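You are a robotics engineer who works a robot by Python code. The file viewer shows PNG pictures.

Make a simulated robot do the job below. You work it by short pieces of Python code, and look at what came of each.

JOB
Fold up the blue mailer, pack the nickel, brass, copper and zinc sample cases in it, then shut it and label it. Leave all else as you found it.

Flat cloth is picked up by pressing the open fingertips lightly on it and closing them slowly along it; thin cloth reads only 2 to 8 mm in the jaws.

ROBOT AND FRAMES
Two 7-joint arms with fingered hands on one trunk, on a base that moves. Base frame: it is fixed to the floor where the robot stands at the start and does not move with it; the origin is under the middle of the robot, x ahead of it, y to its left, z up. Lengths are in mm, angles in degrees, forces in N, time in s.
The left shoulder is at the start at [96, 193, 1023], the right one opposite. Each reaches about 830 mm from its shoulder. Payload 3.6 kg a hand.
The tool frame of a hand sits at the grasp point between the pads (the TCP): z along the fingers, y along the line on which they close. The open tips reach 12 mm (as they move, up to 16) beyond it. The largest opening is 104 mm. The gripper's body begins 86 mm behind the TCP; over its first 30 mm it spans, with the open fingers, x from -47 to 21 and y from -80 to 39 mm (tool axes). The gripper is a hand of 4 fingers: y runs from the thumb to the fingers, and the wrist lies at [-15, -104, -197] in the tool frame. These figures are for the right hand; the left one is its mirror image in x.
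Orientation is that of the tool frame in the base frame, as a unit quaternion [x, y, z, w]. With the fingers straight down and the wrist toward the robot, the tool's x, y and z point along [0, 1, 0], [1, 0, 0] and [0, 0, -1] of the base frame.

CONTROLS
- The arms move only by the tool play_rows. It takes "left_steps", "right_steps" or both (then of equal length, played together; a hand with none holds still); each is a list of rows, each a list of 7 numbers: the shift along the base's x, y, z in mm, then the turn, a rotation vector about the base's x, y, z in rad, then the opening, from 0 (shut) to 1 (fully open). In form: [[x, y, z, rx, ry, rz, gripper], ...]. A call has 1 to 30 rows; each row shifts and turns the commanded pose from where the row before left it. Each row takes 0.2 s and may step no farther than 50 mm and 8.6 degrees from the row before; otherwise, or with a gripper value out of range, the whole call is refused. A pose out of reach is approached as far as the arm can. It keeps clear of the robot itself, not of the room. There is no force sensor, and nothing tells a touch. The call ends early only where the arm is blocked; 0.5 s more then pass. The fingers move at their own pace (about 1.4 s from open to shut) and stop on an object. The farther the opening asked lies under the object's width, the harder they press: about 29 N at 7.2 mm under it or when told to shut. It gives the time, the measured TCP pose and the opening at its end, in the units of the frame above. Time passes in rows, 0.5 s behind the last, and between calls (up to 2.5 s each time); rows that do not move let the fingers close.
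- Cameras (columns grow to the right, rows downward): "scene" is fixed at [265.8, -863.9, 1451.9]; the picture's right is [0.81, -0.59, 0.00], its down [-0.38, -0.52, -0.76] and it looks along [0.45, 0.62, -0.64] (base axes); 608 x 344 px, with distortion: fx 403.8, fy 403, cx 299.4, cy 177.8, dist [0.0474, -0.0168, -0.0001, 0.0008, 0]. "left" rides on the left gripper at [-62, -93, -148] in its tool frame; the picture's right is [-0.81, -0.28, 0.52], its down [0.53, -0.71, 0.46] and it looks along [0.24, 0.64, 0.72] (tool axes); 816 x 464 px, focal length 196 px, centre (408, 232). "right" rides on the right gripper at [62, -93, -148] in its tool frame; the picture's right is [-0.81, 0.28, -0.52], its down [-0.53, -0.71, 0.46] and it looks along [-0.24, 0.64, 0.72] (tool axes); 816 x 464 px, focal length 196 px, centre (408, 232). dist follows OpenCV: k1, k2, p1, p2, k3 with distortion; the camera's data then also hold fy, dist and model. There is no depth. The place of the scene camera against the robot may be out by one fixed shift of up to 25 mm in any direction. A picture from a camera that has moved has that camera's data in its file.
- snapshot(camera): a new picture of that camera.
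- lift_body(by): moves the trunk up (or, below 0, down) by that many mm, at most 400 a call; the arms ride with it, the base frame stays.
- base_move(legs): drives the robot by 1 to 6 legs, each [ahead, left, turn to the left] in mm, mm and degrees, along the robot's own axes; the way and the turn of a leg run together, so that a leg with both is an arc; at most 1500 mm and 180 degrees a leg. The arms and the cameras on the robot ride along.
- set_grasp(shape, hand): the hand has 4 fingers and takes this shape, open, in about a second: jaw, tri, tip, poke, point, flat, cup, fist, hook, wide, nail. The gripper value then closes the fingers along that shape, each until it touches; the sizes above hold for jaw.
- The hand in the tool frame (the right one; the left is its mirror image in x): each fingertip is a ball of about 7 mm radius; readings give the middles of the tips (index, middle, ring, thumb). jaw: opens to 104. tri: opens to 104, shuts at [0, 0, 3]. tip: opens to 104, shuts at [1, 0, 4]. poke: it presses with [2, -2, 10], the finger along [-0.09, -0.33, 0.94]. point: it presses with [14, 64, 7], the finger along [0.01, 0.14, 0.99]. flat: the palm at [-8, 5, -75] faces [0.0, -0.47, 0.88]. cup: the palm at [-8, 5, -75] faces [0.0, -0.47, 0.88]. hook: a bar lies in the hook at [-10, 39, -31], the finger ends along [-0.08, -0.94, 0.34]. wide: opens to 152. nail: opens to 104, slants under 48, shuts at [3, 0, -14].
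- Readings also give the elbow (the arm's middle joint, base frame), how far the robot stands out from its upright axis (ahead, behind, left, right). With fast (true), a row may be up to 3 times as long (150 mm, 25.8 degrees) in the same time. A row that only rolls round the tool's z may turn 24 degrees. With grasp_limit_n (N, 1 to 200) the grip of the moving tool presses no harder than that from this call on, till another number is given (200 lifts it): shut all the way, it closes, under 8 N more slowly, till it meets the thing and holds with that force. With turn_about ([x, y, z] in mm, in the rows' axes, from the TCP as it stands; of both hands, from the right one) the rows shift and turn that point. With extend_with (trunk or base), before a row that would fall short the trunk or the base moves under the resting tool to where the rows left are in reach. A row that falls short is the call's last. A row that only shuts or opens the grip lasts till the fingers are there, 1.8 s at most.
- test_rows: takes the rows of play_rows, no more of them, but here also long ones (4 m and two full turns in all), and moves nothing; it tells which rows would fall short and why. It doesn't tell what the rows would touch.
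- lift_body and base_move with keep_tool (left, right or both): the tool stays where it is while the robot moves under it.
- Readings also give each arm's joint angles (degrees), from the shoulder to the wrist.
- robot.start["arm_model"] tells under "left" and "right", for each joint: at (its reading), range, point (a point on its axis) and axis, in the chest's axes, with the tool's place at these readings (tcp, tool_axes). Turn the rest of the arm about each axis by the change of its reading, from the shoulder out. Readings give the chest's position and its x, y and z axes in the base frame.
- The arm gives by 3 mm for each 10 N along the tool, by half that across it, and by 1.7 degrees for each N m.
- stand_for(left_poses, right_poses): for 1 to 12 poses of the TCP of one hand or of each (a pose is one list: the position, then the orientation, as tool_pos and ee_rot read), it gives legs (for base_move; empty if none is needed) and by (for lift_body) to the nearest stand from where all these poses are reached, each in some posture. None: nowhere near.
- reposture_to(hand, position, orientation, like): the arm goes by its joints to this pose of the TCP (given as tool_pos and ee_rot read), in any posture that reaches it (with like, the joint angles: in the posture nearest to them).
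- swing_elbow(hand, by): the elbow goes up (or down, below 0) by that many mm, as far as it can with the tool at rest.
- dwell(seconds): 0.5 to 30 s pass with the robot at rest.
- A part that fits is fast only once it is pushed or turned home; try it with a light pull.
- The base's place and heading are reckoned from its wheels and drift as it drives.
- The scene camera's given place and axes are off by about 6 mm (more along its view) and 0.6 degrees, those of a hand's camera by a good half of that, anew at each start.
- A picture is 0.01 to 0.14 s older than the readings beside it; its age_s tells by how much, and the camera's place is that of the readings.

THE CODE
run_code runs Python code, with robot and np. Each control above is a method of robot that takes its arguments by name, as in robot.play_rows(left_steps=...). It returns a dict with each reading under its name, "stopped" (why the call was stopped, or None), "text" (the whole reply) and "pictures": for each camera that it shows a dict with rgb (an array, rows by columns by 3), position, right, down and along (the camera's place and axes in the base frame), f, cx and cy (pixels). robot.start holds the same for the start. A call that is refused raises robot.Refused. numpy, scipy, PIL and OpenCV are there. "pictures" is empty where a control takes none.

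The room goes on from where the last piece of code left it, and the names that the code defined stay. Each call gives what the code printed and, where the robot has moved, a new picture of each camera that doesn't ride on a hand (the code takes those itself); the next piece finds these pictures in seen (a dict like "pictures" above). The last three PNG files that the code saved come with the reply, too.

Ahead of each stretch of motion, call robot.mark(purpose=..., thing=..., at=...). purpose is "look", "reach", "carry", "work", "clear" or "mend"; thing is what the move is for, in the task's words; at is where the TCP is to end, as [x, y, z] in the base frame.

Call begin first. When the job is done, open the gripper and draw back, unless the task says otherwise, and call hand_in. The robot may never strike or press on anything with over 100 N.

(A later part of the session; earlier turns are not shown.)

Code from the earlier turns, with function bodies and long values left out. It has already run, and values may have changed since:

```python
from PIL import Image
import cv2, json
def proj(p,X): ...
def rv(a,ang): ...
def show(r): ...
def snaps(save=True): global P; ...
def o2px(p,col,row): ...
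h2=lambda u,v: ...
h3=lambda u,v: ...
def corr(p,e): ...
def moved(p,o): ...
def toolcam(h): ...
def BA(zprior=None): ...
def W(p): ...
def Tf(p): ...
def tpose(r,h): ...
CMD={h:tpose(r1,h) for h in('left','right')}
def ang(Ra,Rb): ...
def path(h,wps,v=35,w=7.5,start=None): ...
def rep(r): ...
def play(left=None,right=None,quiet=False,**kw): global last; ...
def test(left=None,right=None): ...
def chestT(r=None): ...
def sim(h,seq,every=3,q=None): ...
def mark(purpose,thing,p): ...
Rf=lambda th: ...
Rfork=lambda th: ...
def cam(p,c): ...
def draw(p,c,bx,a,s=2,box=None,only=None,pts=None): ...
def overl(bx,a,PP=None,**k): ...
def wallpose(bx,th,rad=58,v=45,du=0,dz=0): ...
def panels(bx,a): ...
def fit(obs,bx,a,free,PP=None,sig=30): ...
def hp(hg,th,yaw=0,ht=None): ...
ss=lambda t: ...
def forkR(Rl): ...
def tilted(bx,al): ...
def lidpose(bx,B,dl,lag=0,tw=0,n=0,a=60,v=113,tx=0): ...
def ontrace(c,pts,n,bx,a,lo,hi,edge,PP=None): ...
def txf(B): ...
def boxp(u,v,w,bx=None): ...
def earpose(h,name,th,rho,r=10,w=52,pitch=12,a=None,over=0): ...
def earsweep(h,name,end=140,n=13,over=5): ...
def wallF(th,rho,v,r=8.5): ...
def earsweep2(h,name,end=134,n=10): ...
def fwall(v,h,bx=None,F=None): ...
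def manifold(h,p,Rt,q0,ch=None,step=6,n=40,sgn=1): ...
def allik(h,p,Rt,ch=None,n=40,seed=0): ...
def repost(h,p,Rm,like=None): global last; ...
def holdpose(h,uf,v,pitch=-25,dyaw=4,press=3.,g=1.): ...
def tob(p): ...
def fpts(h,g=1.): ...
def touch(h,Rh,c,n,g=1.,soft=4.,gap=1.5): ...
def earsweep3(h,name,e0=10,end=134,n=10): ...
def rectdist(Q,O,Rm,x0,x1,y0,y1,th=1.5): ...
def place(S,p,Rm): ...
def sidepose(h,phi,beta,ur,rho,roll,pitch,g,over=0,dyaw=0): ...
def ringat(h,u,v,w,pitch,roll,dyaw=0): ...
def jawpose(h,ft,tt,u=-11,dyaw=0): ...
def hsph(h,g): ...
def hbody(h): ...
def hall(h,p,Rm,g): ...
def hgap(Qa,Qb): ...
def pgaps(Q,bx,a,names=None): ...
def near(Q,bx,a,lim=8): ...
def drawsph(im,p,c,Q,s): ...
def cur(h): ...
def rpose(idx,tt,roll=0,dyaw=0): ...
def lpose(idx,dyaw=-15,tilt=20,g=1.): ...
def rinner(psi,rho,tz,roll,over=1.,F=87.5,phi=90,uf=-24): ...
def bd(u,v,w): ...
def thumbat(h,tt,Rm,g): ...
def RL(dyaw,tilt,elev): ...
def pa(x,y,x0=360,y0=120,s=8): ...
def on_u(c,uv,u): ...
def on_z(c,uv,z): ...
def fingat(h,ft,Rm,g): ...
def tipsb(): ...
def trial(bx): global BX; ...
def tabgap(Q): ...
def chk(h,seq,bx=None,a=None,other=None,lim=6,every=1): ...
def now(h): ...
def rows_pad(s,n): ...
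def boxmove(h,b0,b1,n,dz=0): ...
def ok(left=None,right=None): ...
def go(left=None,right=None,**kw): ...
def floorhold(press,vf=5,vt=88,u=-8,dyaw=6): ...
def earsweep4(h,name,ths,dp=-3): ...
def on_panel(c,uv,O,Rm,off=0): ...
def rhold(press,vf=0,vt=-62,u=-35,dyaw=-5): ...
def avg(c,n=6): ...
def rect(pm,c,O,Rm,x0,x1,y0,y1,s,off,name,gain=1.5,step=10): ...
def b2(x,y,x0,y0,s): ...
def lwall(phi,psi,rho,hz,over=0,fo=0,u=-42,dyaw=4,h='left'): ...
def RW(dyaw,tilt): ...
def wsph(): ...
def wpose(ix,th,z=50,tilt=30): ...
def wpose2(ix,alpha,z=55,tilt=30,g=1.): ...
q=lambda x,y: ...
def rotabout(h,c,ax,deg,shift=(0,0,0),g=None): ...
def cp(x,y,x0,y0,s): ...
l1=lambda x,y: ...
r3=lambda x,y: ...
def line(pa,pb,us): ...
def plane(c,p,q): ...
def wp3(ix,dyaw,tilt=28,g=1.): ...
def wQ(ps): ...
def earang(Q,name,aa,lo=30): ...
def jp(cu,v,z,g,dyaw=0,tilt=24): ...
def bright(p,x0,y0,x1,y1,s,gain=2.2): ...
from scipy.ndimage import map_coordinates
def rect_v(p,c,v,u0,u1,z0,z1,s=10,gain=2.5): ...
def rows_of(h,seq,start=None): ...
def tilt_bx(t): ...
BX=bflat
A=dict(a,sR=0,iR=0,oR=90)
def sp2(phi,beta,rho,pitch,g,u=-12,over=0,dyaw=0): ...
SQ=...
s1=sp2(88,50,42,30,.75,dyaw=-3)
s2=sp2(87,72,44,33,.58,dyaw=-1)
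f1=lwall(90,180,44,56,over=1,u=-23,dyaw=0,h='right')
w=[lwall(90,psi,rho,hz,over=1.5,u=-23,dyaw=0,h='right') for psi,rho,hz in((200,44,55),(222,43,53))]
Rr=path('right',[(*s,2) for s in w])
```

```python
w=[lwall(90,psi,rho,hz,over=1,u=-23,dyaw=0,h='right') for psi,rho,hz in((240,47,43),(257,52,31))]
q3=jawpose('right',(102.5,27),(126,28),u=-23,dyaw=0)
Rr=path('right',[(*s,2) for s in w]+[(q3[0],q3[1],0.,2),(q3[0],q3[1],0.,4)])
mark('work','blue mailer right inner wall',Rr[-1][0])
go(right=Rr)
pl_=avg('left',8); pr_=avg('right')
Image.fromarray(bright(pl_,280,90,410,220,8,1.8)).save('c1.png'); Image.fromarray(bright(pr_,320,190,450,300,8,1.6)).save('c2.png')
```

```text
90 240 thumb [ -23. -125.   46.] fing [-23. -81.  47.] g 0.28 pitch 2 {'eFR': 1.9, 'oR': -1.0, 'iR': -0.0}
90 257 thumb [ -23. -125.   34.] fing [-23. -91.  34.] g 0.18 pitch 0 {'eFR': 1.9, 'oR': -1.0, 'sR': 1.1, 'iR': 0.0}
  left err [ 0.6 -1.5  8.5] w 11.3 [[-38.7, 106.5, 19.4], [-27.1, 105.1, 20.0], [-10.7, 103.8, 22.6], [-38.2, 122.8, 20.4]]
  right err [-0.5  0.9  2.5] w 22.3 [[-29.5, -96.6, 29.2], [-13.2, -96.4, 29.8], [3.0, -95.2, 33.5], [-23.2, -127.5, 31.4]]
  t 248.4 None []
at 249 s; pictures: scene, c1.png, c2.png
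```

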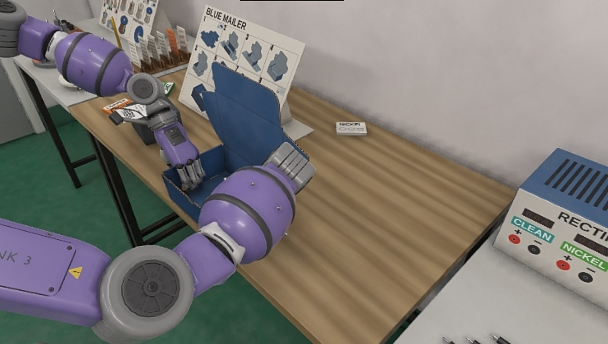

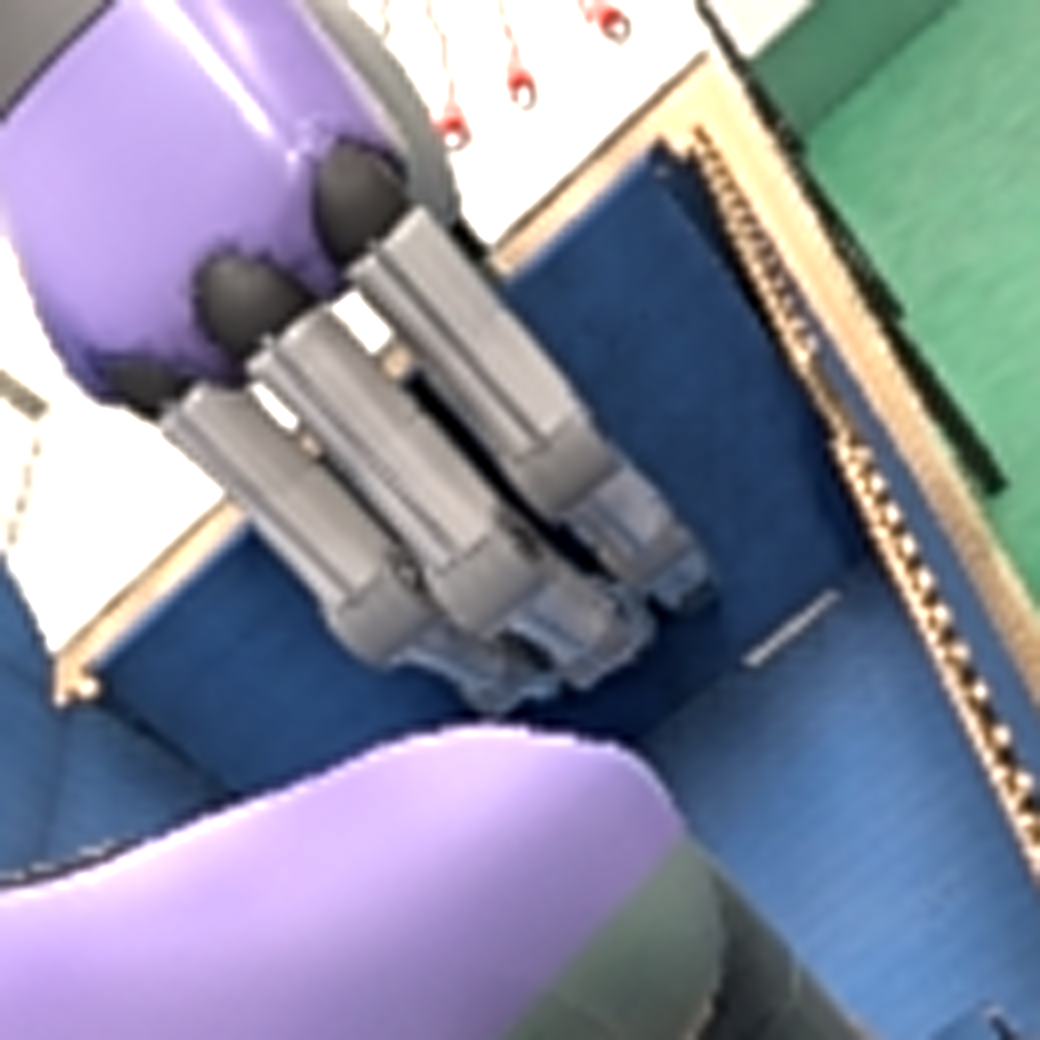

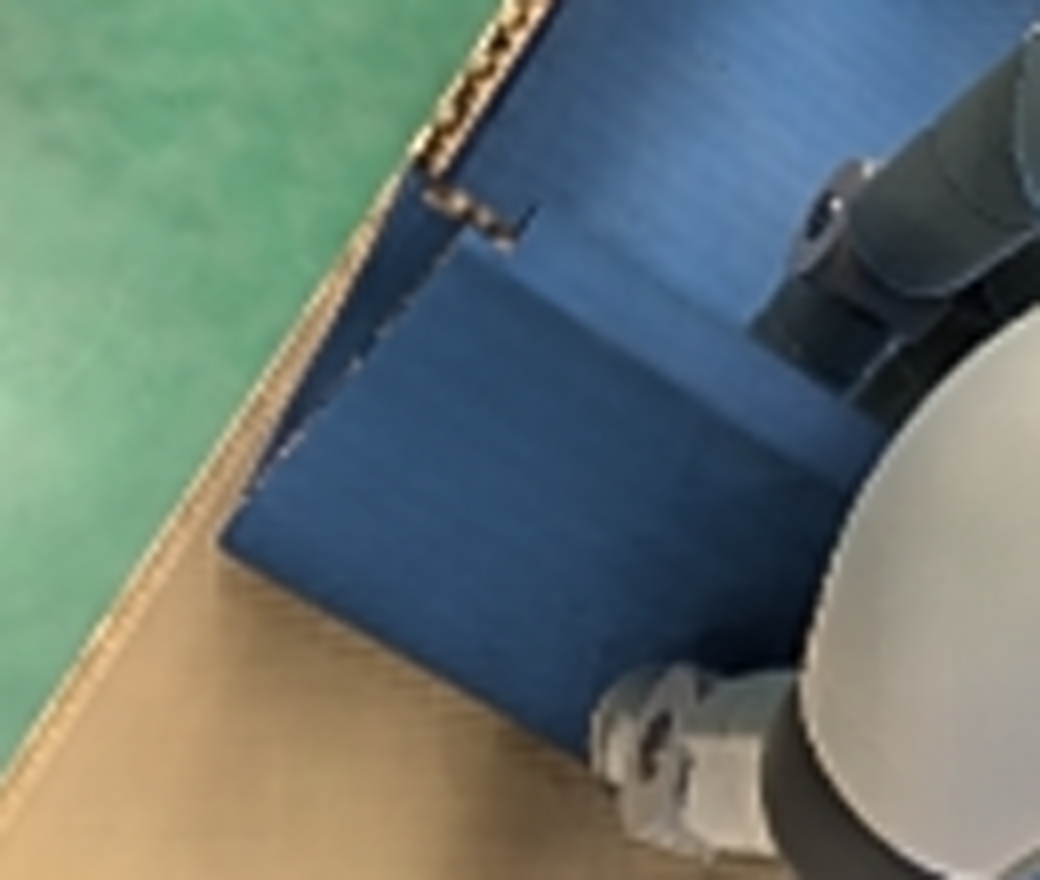

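```python
p,Rm=CMD['right']
mark('work','blue mailer right inner wall',p)
go(right=[(p,Rm,0.)]*3,grasp_limit_n=80)
```

```text
left err [ 0.7 -1.4  8.5] w 11.3 [[-38.6, 106.5, 19.4], [-27.0, 105.2, 20.0], [-10.5, 103.9, 22.6], [-38.0, 122.9, 20.4]]
  right err [-2.2 -2.8  1.2] w 11.7 [[-29.9, -106.7, 29.1], [-14.0, -106.3, 29.5], [1.1, -106.4, 32.9], [-25.5, -125.8, 30.8]]
  t 249.8 None []
at 250 s; pictures: scene
```

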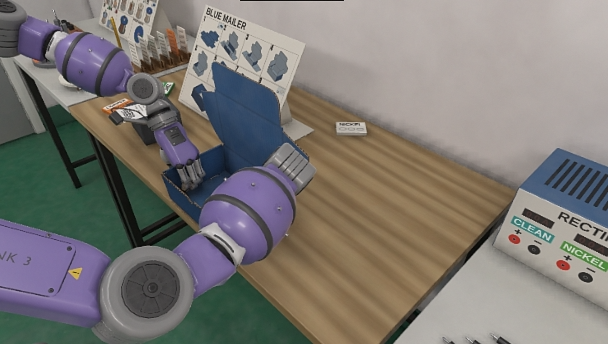

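```python
l0=avg('left',10); r0=avg('right',6)
p,Rm=CMD['right']; Rr=path('right',[(p+bd(-1,-2.5,-10),Rm,0.,3)])
mark('work','blue mailer right tabs',Rr[-1][0])
go(right=Rr)
l1_=avg('left',10); r1=avg('right',6)
Image.fromarray(np.hstack([bright(l0,350,130,400,190,14,2),bright(l1_,350,130,400,190,14,2)])).save('c1.png')
Image.fromarray(np.hstack([bright(r0,355,200,415,250,12,1.6),bright(r1,355,200,415,250,12,1.6)])).save('c2.png')
i0=rect_v(l0,'left',-110.5,-80,0,-6,16); i1=rect_v(l1_,'left',-110.5,-80,0,-6,16)
Image.fromarray(np.clip(np.vstack([i0,i1])*2.6,0,255).astype(np.uint8)).save('c3.png')
```

```text
left err [ 0.4 -1.3  8.6] w 11.3 [[-38.9, 106.7, 19.5], [-27.3, 105.3, 20.1], [-10.8, 104.0, 22.7], [-38.3, 123.1, 20.5]]
  right err [-0.6 -0.8 11.4] w 12.3 [[-29.4, -107.3, 29.3], [-13.8, -108.5, 29.9], [1.6, -106.9, 33.3], [-24.3, -124.7, 30.9]]
  t 250.7 None []
at 251 s; pictures: scene, c1.png, c2.png, c3.png
```

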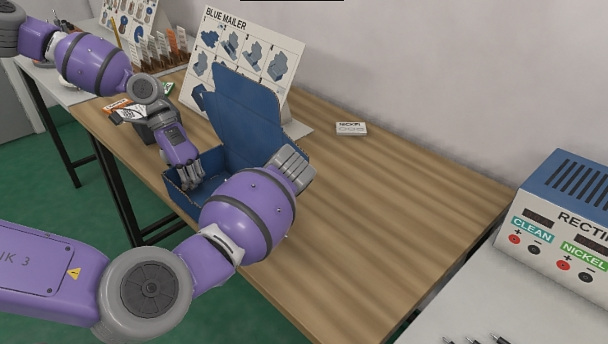

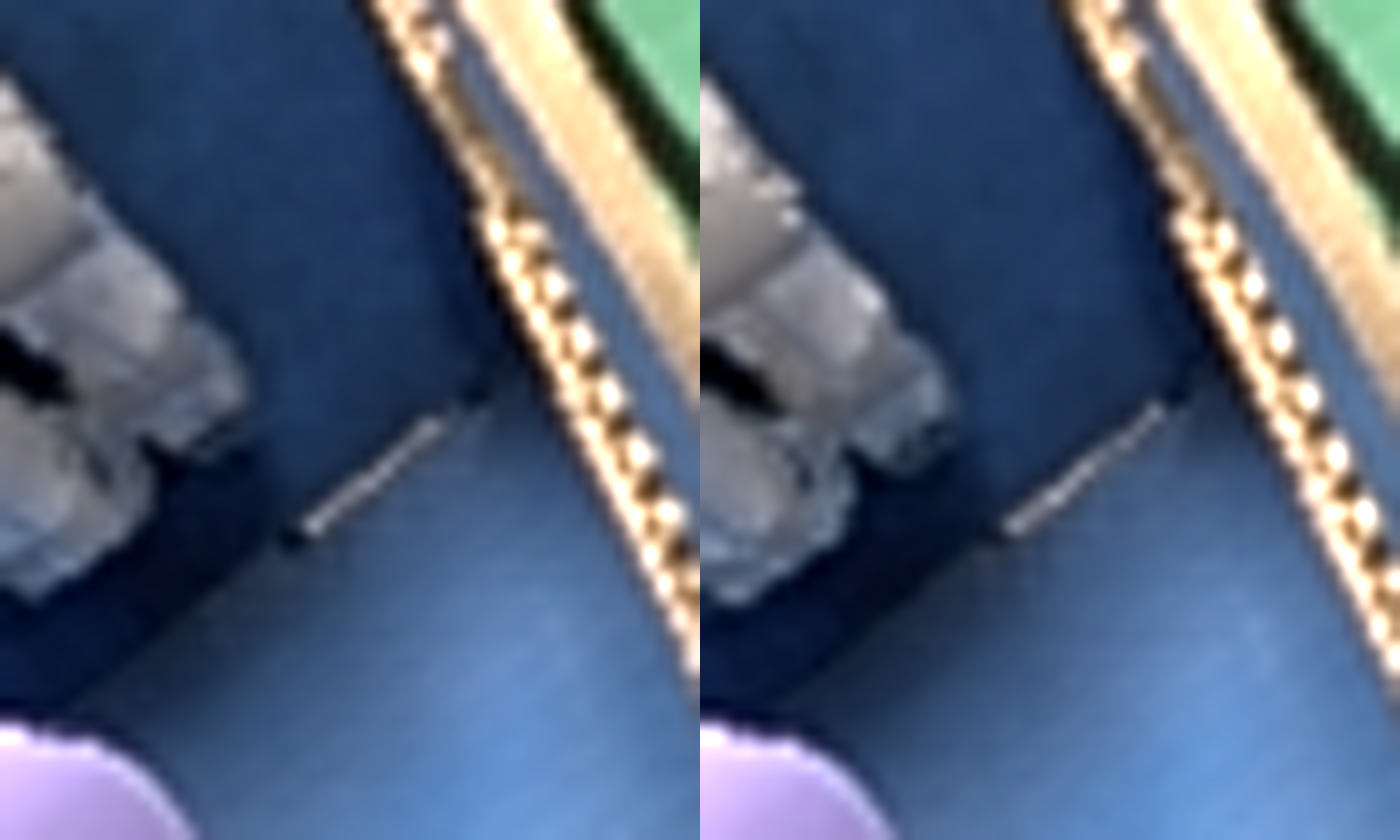

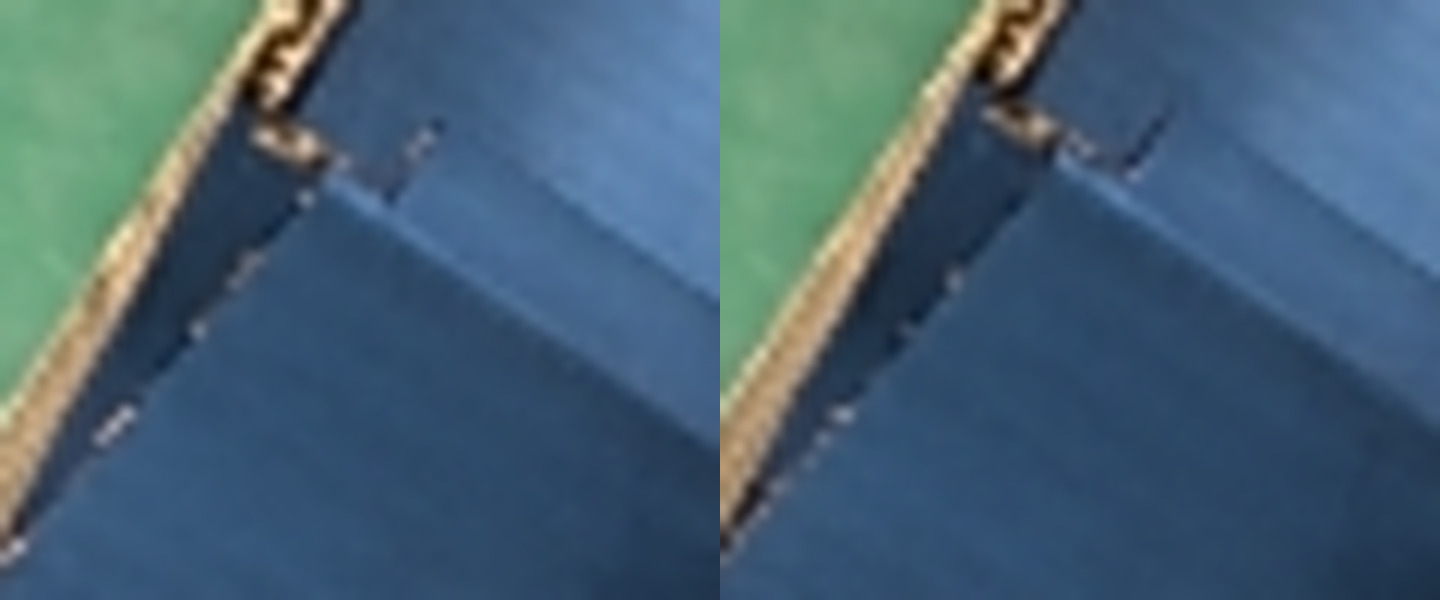

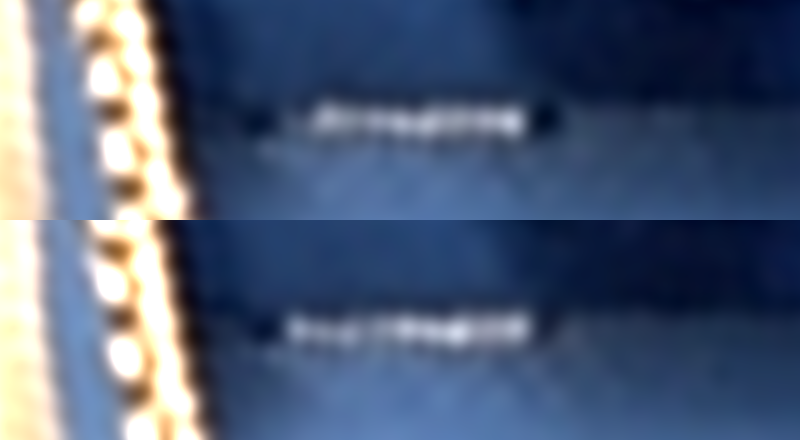

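```python
p,Rm=CMD['left']; p2=p+bd(0,-1.5,6.5)
L=[(p+bd(0,-.5,3),Rm,0.),(p2,Rm,0.),(p2,Rm,.28),(p2+bd(0,-1,0),Rm,.28),(p2+bd(0,-2,1),Rm,.28)]
mark('clear','blue mailer left wall',L[-1][0])
go(left=L); snaps()
```

```text
left err [-0.3 -0.4 -0.2] w 28.9 [[-44.1, 92.4, 16.5], [-26.6, 91.2, 15.9], [-11.6, 90.4, 18.5], [-37.8, 135.2, 18.3]]
  right err [-0.3 -0.9 11.3] w 12.3 [[-29.1, -107.3, 29.3], [-13.5, -108.5, 29.8], [1.9, -107.0, 33.3], [-24.0, -124.8, 30.8]]
  t 253.4 None []
at 253 s; pictures: scene, s.png, l.png, r.png
```

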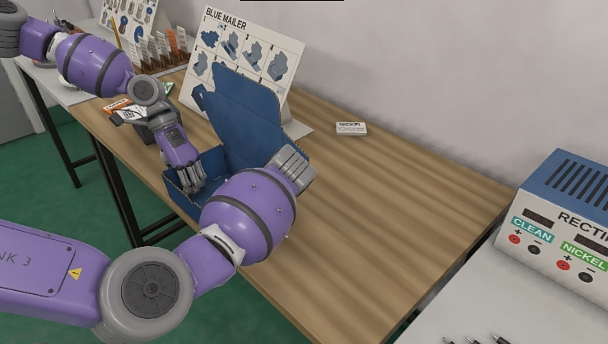

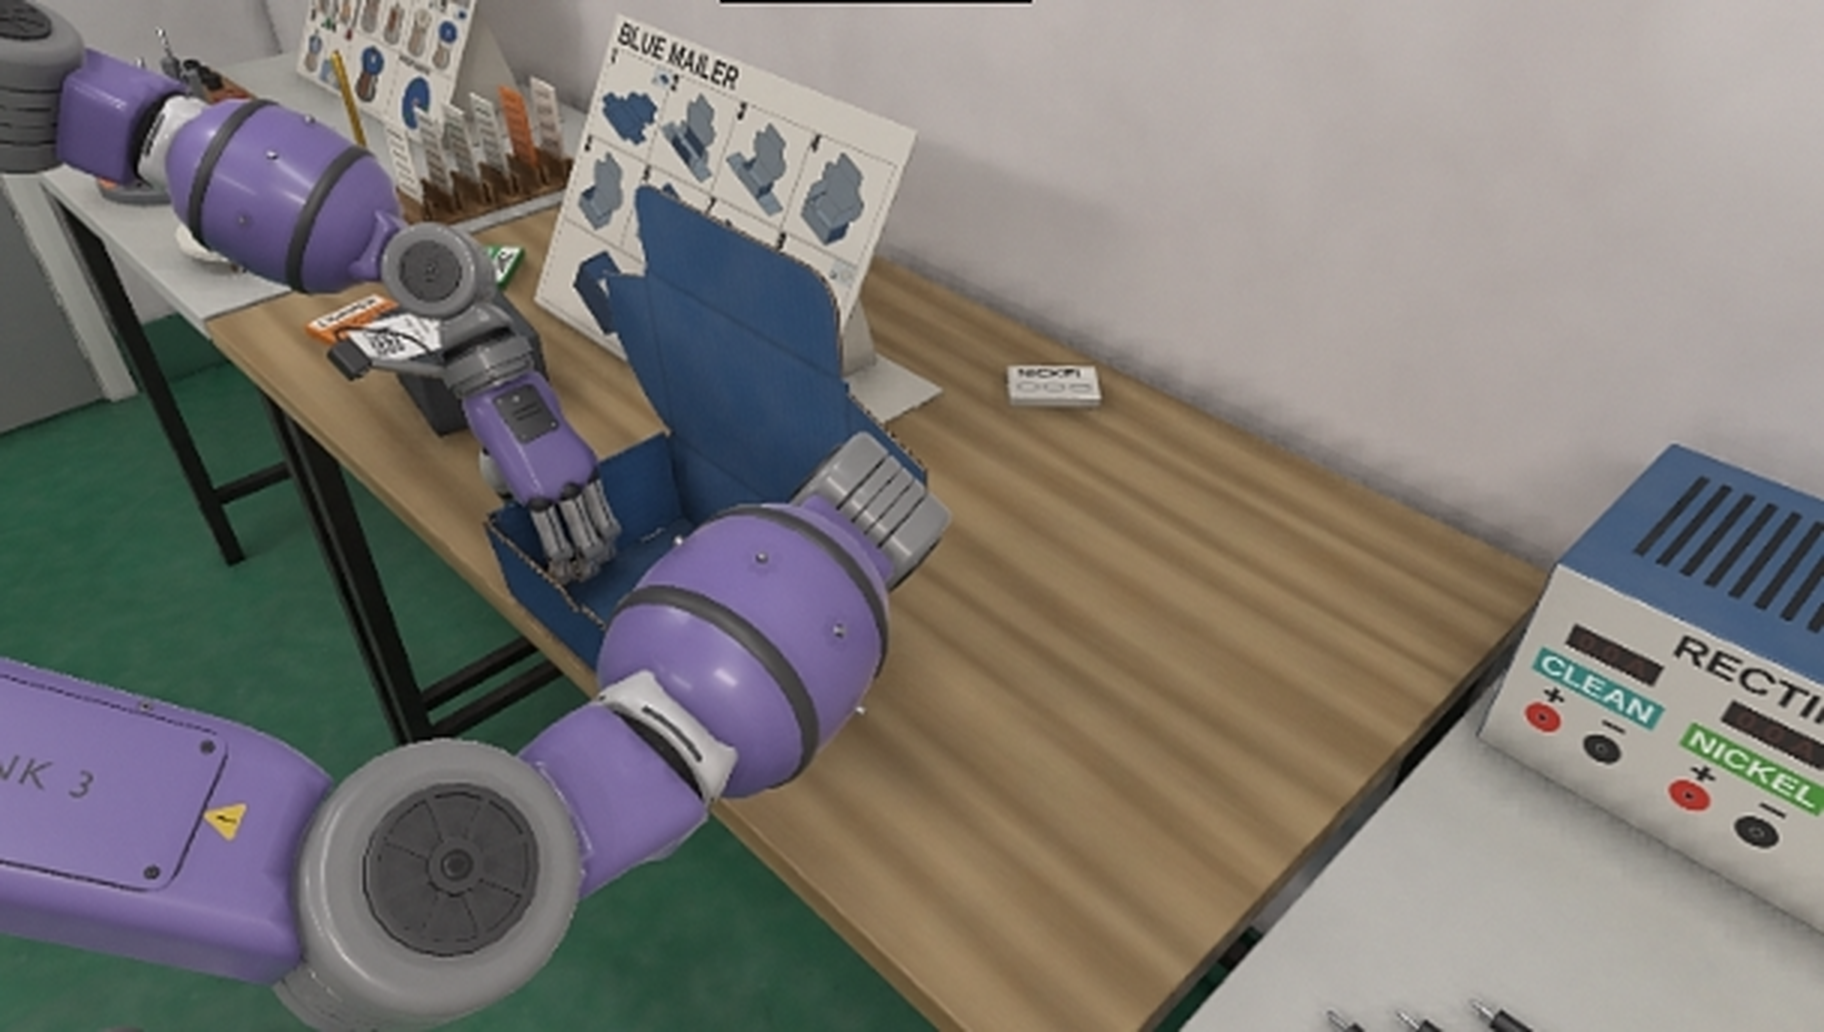

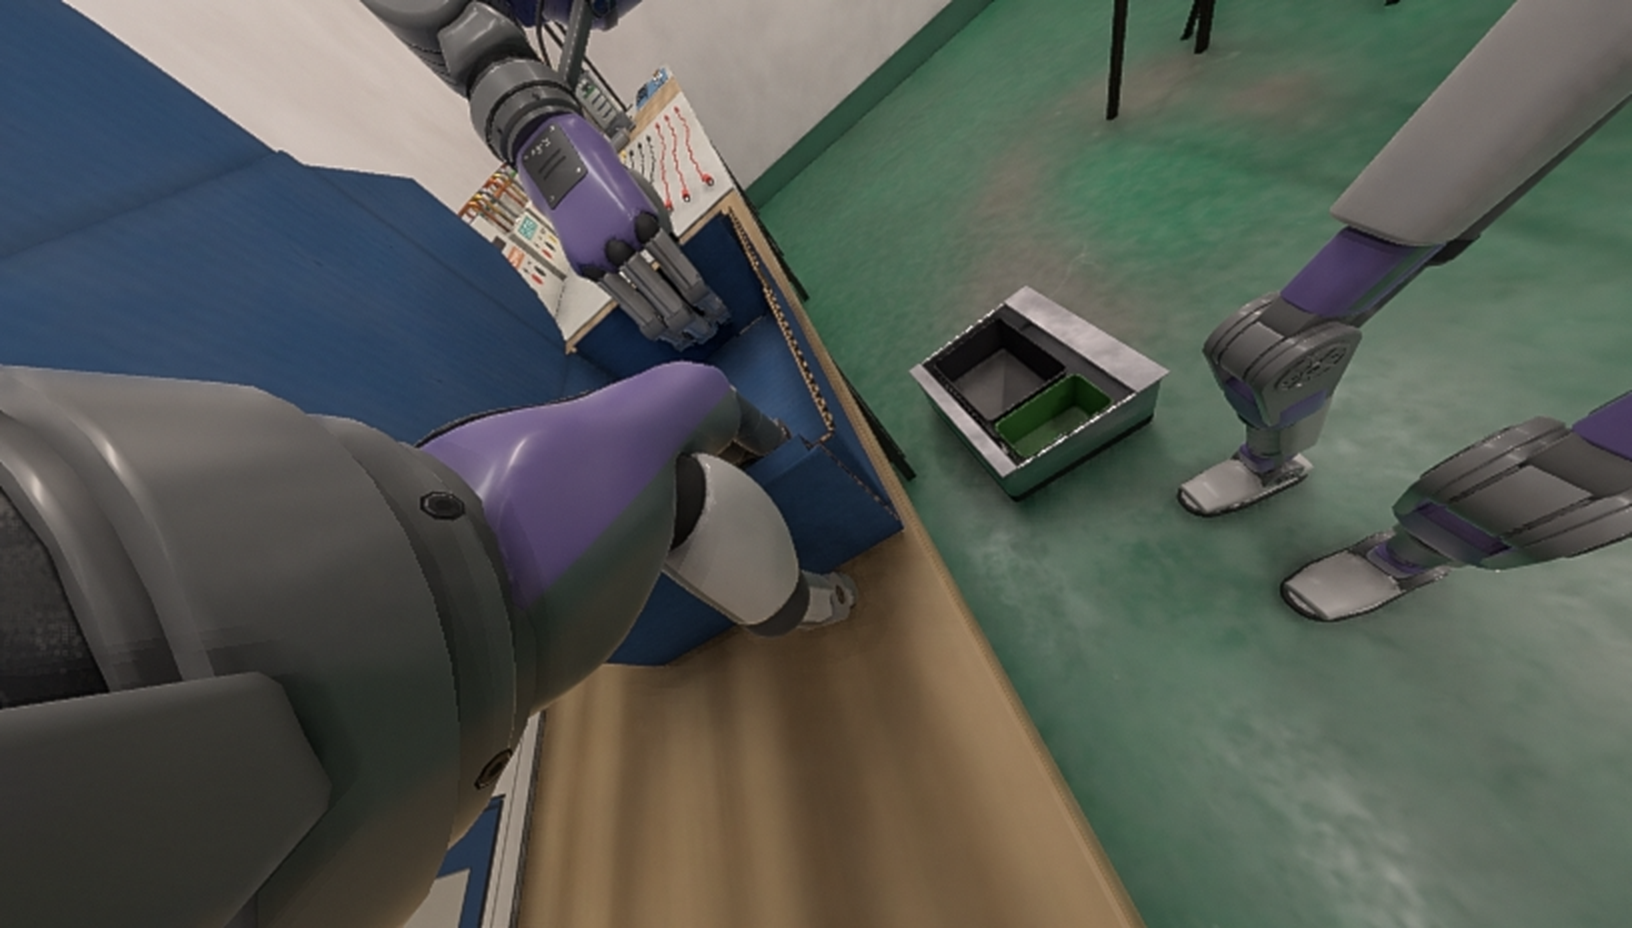

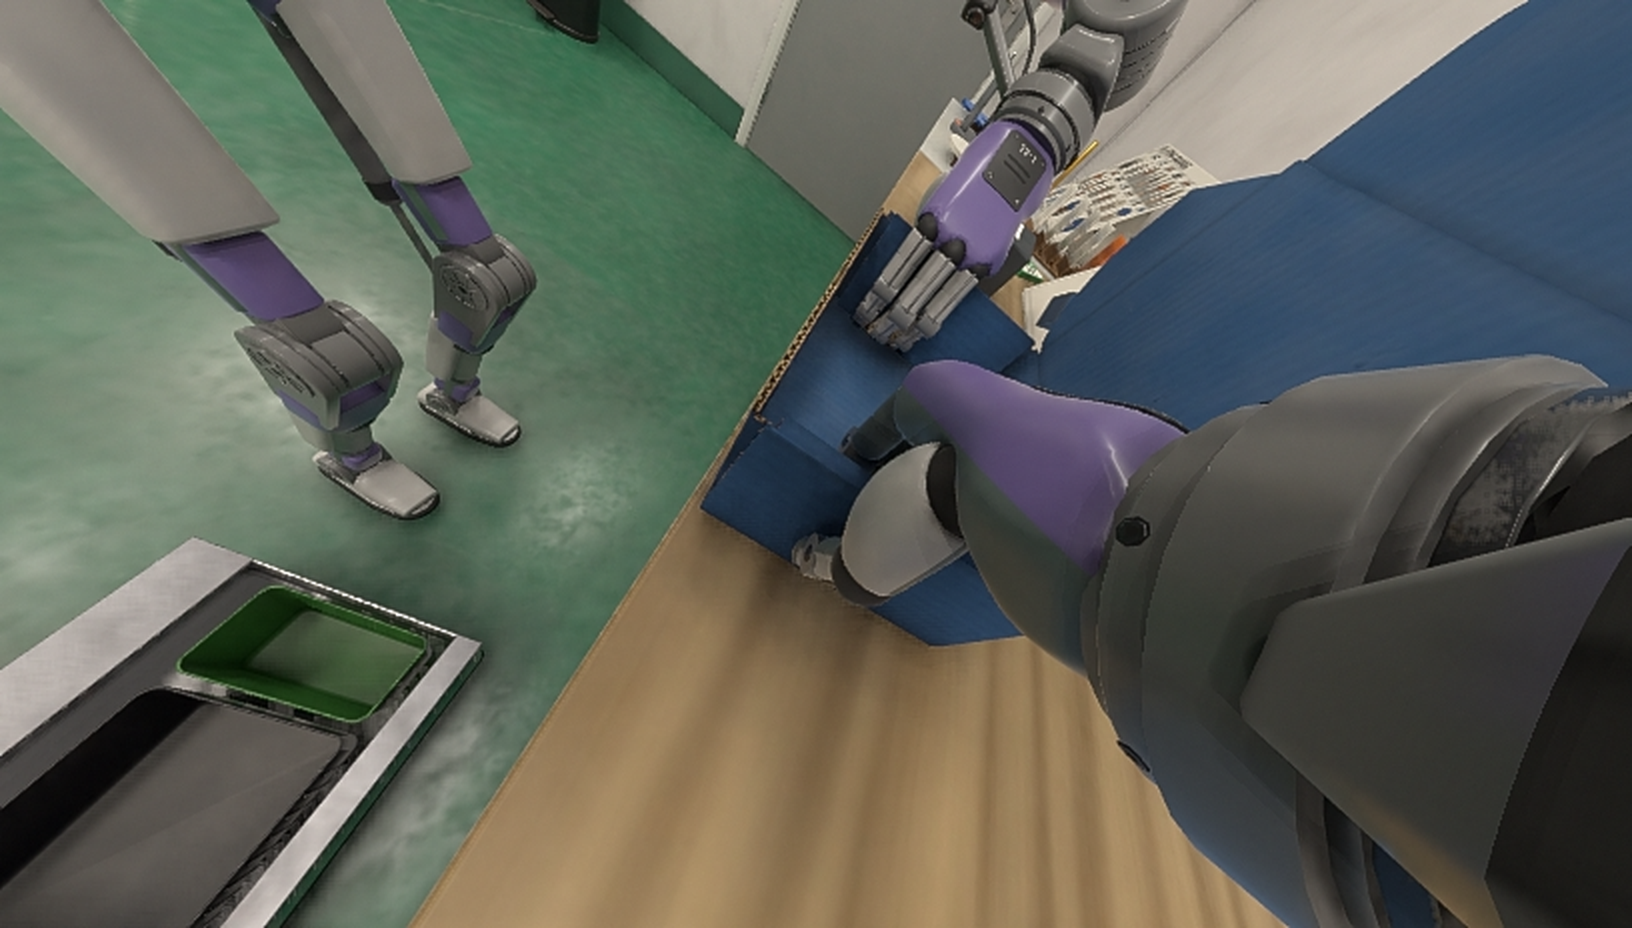

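```python
A.update(sR=90,iR=90,sL=90,iL=90)
ps_=avg('scene',10); pr_=avg('right',8); pl_=avg('left',8)
Image.fromarray(np.hstack([bright(ps_,155,135,240,205,9,1.8),draw(ps_,'scene',BX,A,9,box=(155,135,240,205),only=['iL','base','sL'])])).save('c1.png')
Image.fromarray(np.hstack([bright(pr_,410,95,530,200,7,1.8),draw(pr_,'right',BX,A,7,box=(410,95,530,200),only=['iL','base','sL'])])).save('c2.png')
Image.fromarray(np.hstack([bright(l1_,375,200,435,250,12,1.6),bright(pl_,375,200,435,250,12,1.6)])).save('c3.png')
```

```text
at 253 s; pictures: c1.png, c2.png, c3.png
```

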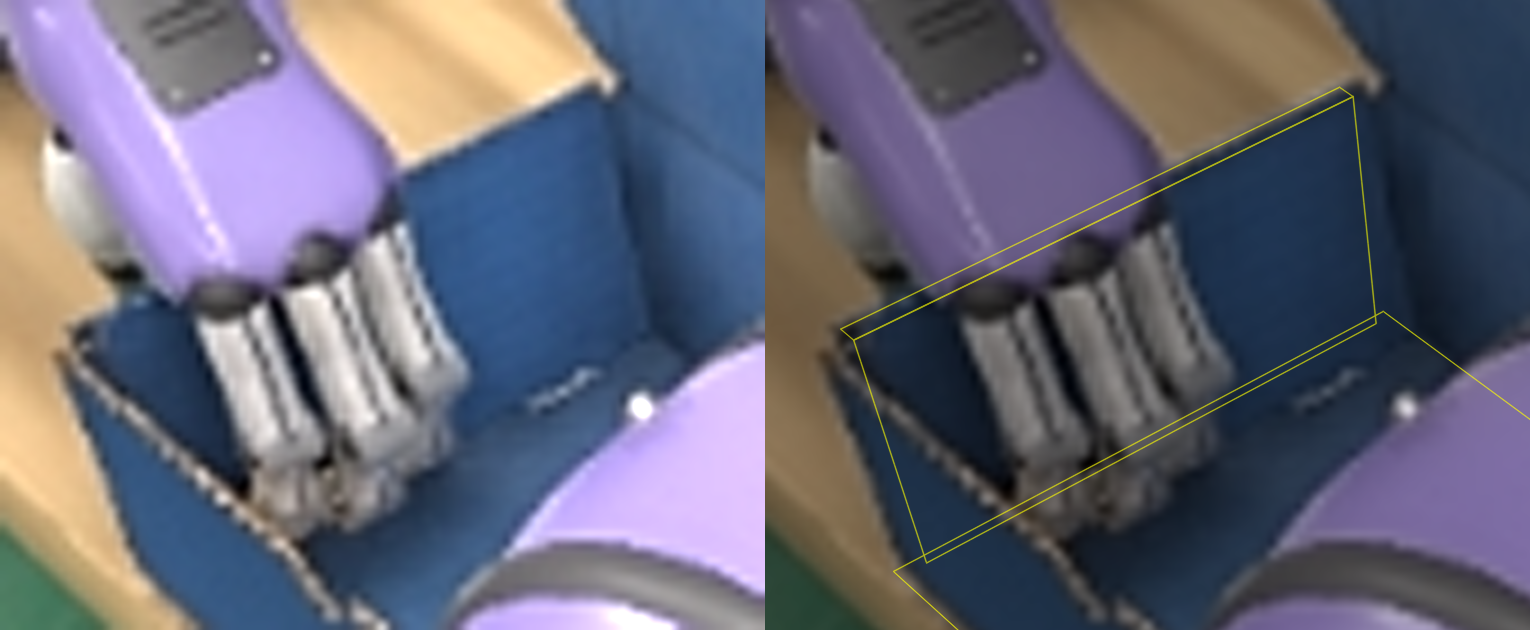

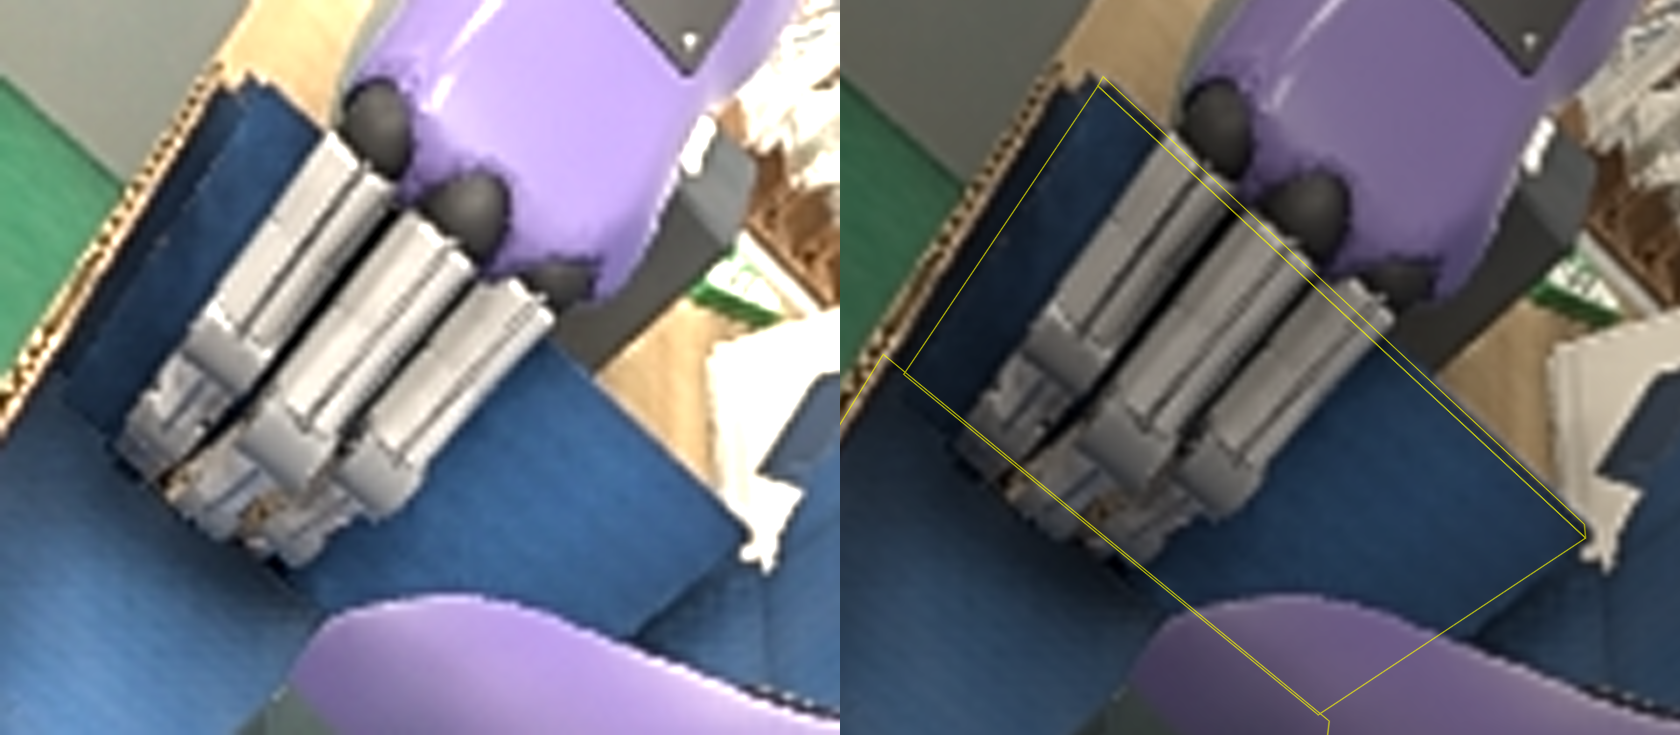

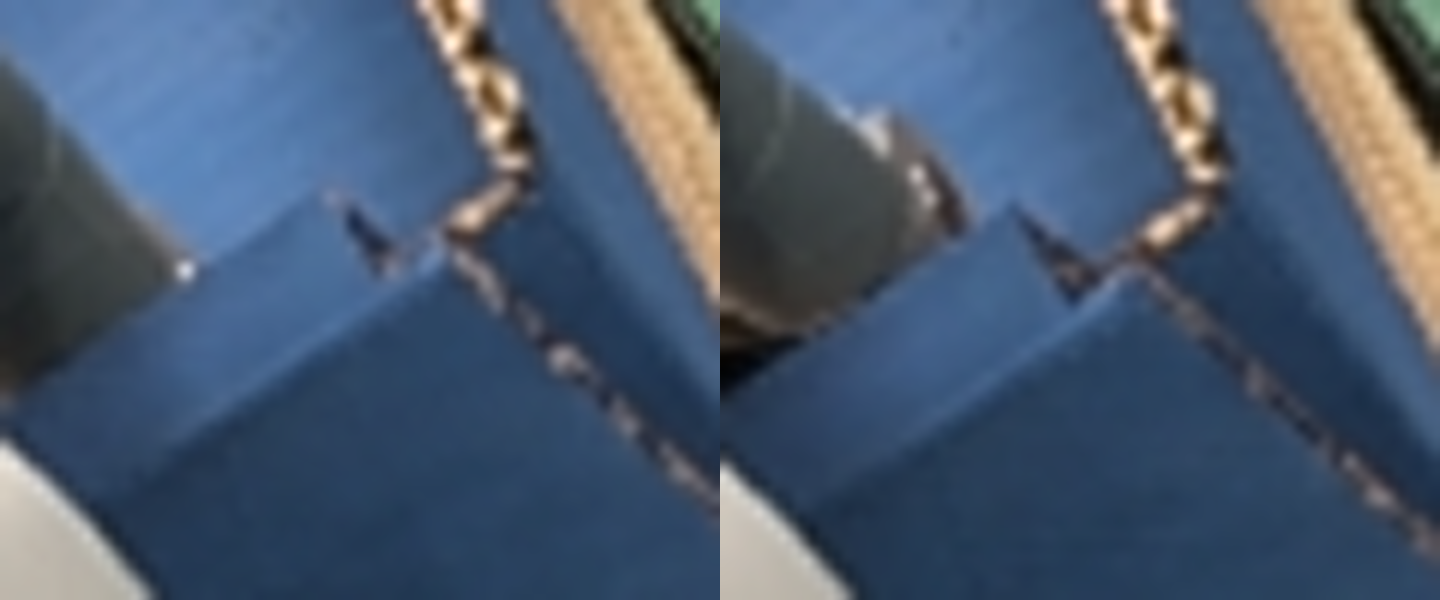

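```python
def prof(p,c,sv,u0,u1,ctr=(114.5,81),half=9,n=181):
    """profile across the spine, averaged along u; abscissa: mm across the line of sight at ctr"""
    q=cam(p,c); cp_=tob(q['position']); d=np.array([sv*ctr[0]-cp_[1],ctr[1]-cp_[2]]); d/=np.linalg.norm(d); nn=np.array([d[1],-d[0]]); 
    if nn[1]<0: nn=-nn
    s=np.linspace(-half,half,n); us=np.linspace(u0,u1,120); U,S=np.meshgrid(us,s)
    X=np.stack([U,sv*ctr[0]+S*nn[0],ctr[1]+S*nn[1]],-1).reshape(-1,3)@rv([0,0,1],BX[2]).T+boxp(0,0,0)
    uv=proj(q,X); im=np.stack([map_coordinates(p['rgb'][...,k].astype(float),[uv[:,1],uv[:,0]],order=3,mode='nearest') for k in range(3)],-1).reshape(n,120,3)
    print(c,'cam',cp_.round(),'elev',np.degrees(np.arcsin(-d[1])).round(1)); return im[::-1]
ims=[prof(l1_,'left',1,-90,-50),prof(pl_,'left',1,-90,-50),prof(r0,'right',-1,-90,-50),prof(pr_,'right',-1,-90,-50)]
big=[cv2.resize(np.clip(i*2,0,255).astype(np.uint8),(800,360),interpolation=cv2.INTER_CUBIC) for i in ims]
for b_ in big:
    for k in range(0,19): cv2.line(b_,(0,k*20),(10,k*20),(255,255,0),1)
Image.fromarray(np.vstack([np.hstack(big[:2]),np.hstack(big[2:])])).save('c1.png')
```

```text
left cam [-99. 202. 169.] elev 45.2
left cam [-100.  199.  166.] elev 45.4
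right cam [ -89. -203.  184.] elev 49.3
right cam [ -89. -205.  182.] elev 48.2
at 253 s; pictures: c1.png
```

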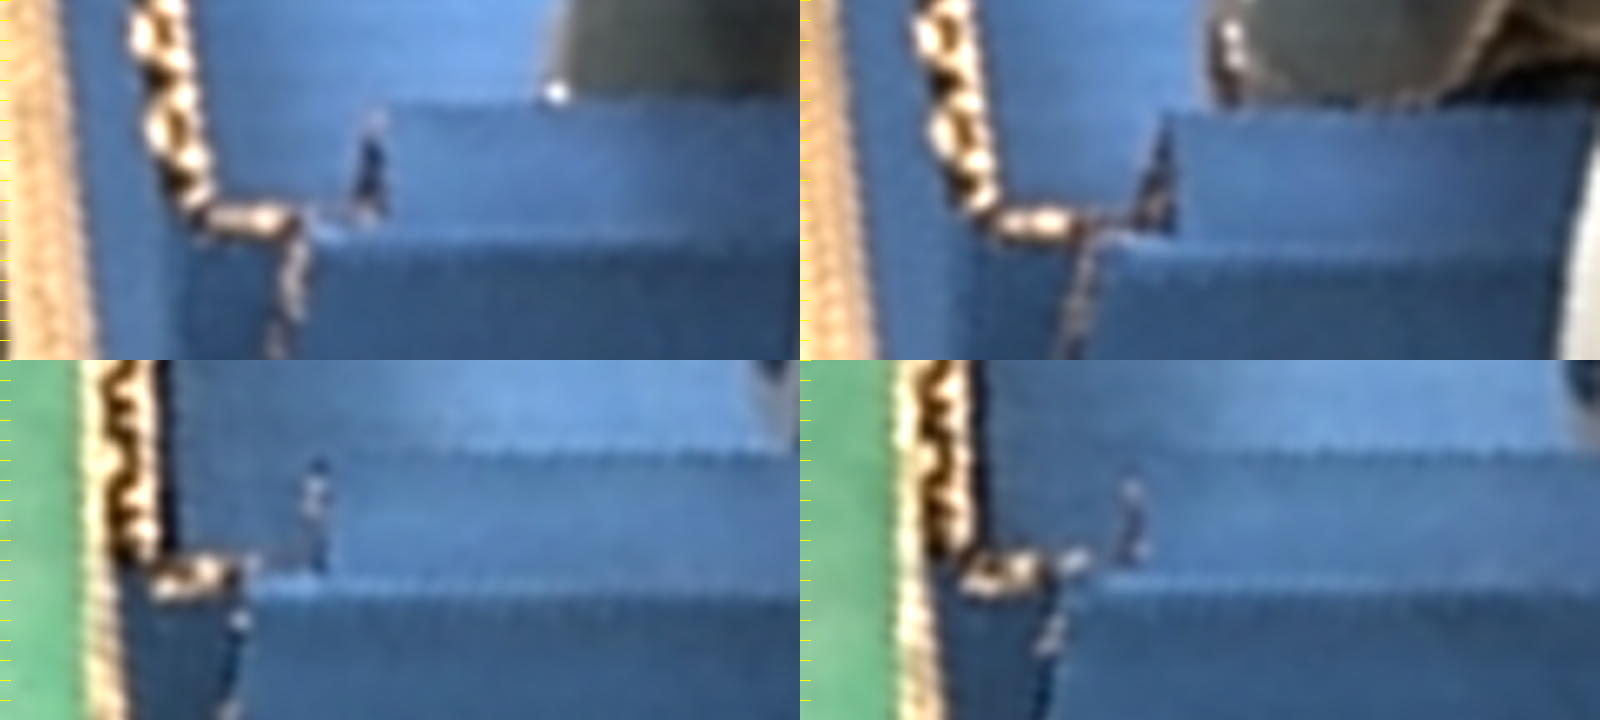

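```python
p,Rm=CMD['left']; p2=p+bd(0,2,0)
L=[(p2,Rm,0.)]*5
mark('mend','blue mailer left inner wall',p2)
go(left=L,grasp_limit_n=35)
```

```text
left err [-0.4  2.2 -1.4] w 14.7 [[-44.4, 100.3, 16.3], [-27.6, 99.4, 15.8], [-10.5, 97.6, 19.4], [-39.3, 124.4, 17.0]]
  right err [-0.3 -0.8 11.3] w 12.3 [[-29.1, -107.2, 29.2], [-13.5, -108.4, 29.8], [1.9, -106.9, 33.2], [-24.0, -124.7, 30.8]]
  t 254.9 None []
at 255 s; pictures: scene
```

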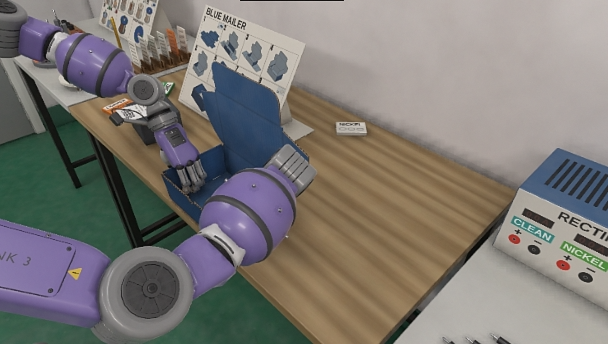

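```python
p,Rm=CMD['left']
go(left=[(p,Rm,0.)]*2,grasp_limit_n=50)
```

```text
left err [ 1.6  3.2 -1.8] w 12.7 [[-43.2, 104.1, 16.2], [-25.4, 102.8, 17.0], [-9.3, 103.0, 20.3], [-37.4, 122.3, 17.8]]
  right err [-0.3 -0.9 11.3] w 12.3 [[-29.1, -107.3, 29.2], [-13.5, -108.5, 29.8], [1.9, -107.0, 33.2], [-24.0, -124.8, 30.8]]
  t 255.5 None []
at 256 s; pictures: scene
```

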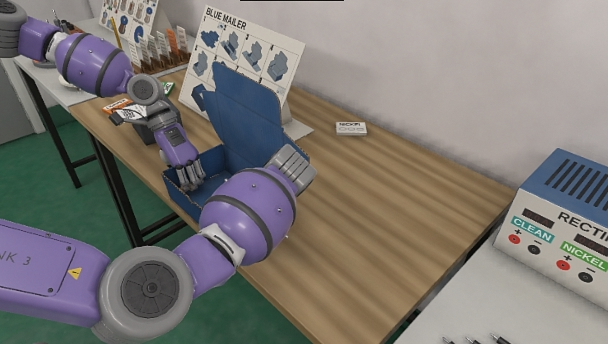

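```python
l0=avg('left',8)
p,Rm=CMD['right']
Rr=[(p+bd(0,-1,4),Rm,0.),(p+bd(0,-2,5),Rm,.16),(p+bd(0,-1,5),Rm,.22),(p+bd(0,1,6),Rm,.3),(p+bd(0,2,7),Rm,.3)]
mark('clear','blue mailer right wall',Rr[-1][0])
go(right=Rr)
l1_=avg('left',8); r1=avg('right',8)
Image.fromarray(np.hstack([bright(l0,300,95,400,190,8,2),bright(l1_,300,95,400,190,8,2)])).save('c1.png')
```

```text
left err [ 3.4  1.4 -2.3] w 13.3 [[-39.8, 101.8, 14.9], [-23.6, 101.0, 16.6], [-6.1, 101.5, 20.1], [-35.5, 119.3, 17.8]]
  right err [ 0.4 -0.6 -0.9] w 28.2 [[-29.9, -92.9, 22.7], [-12.3, -93.8, 22.0], [4.1, -91.9, 25.5], [-24.0, -138.7, 24.1]]
  t 257.6 None []
at 258 s; pictures: scene, c1.png
```

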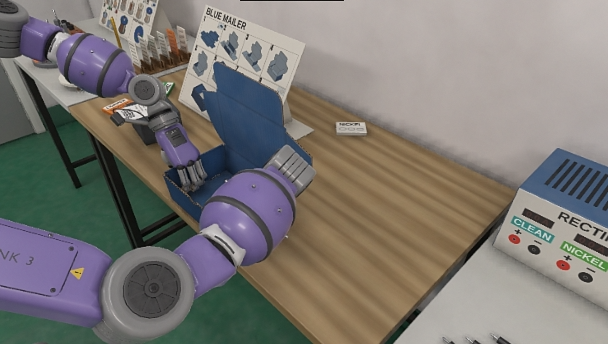

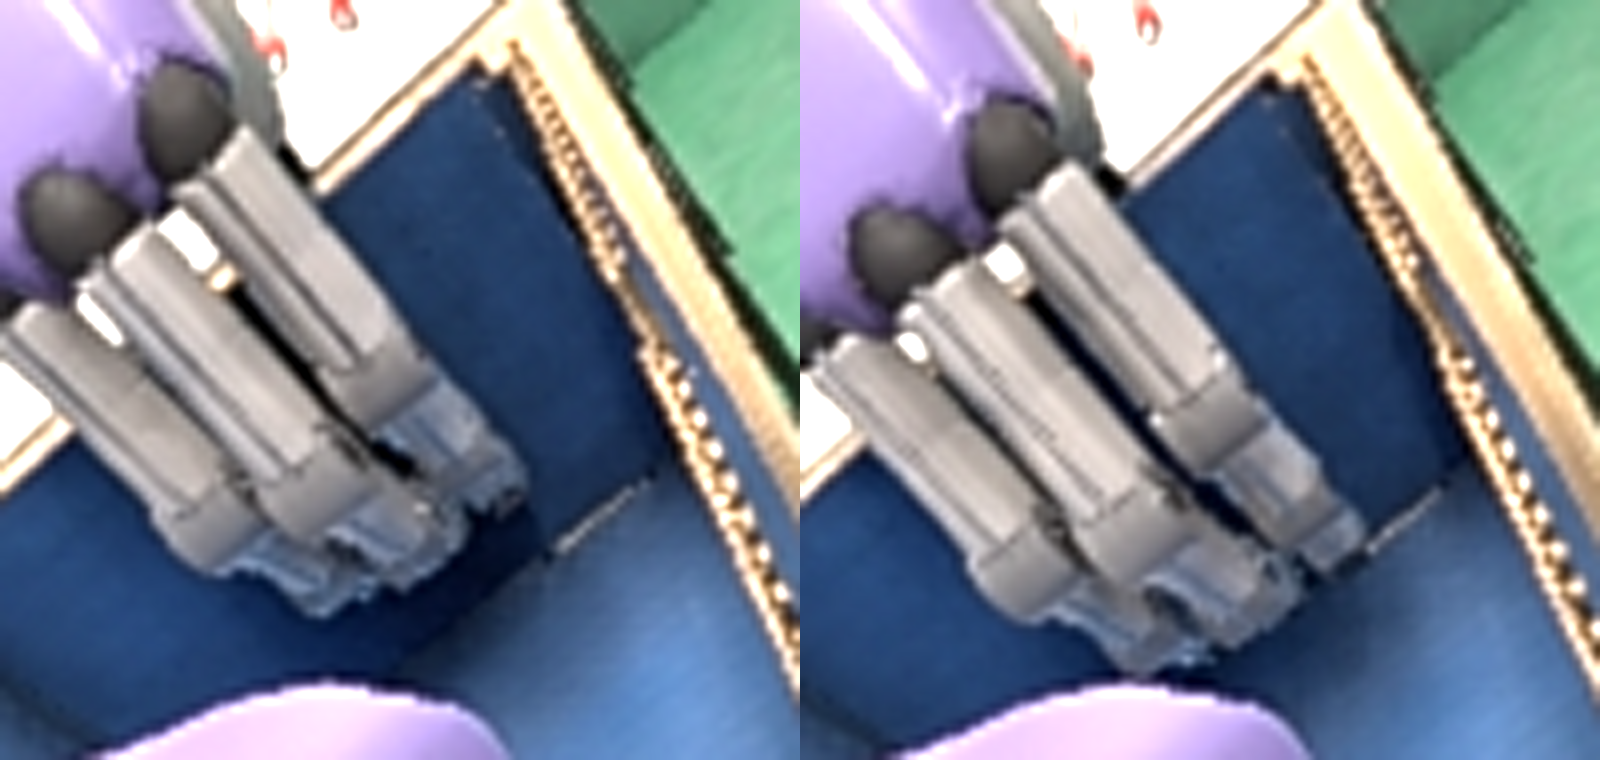

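```python
snaps(False); overl(BX,A)
```

```text
at 258 s; pictures: s.png, l.png, r.png
```

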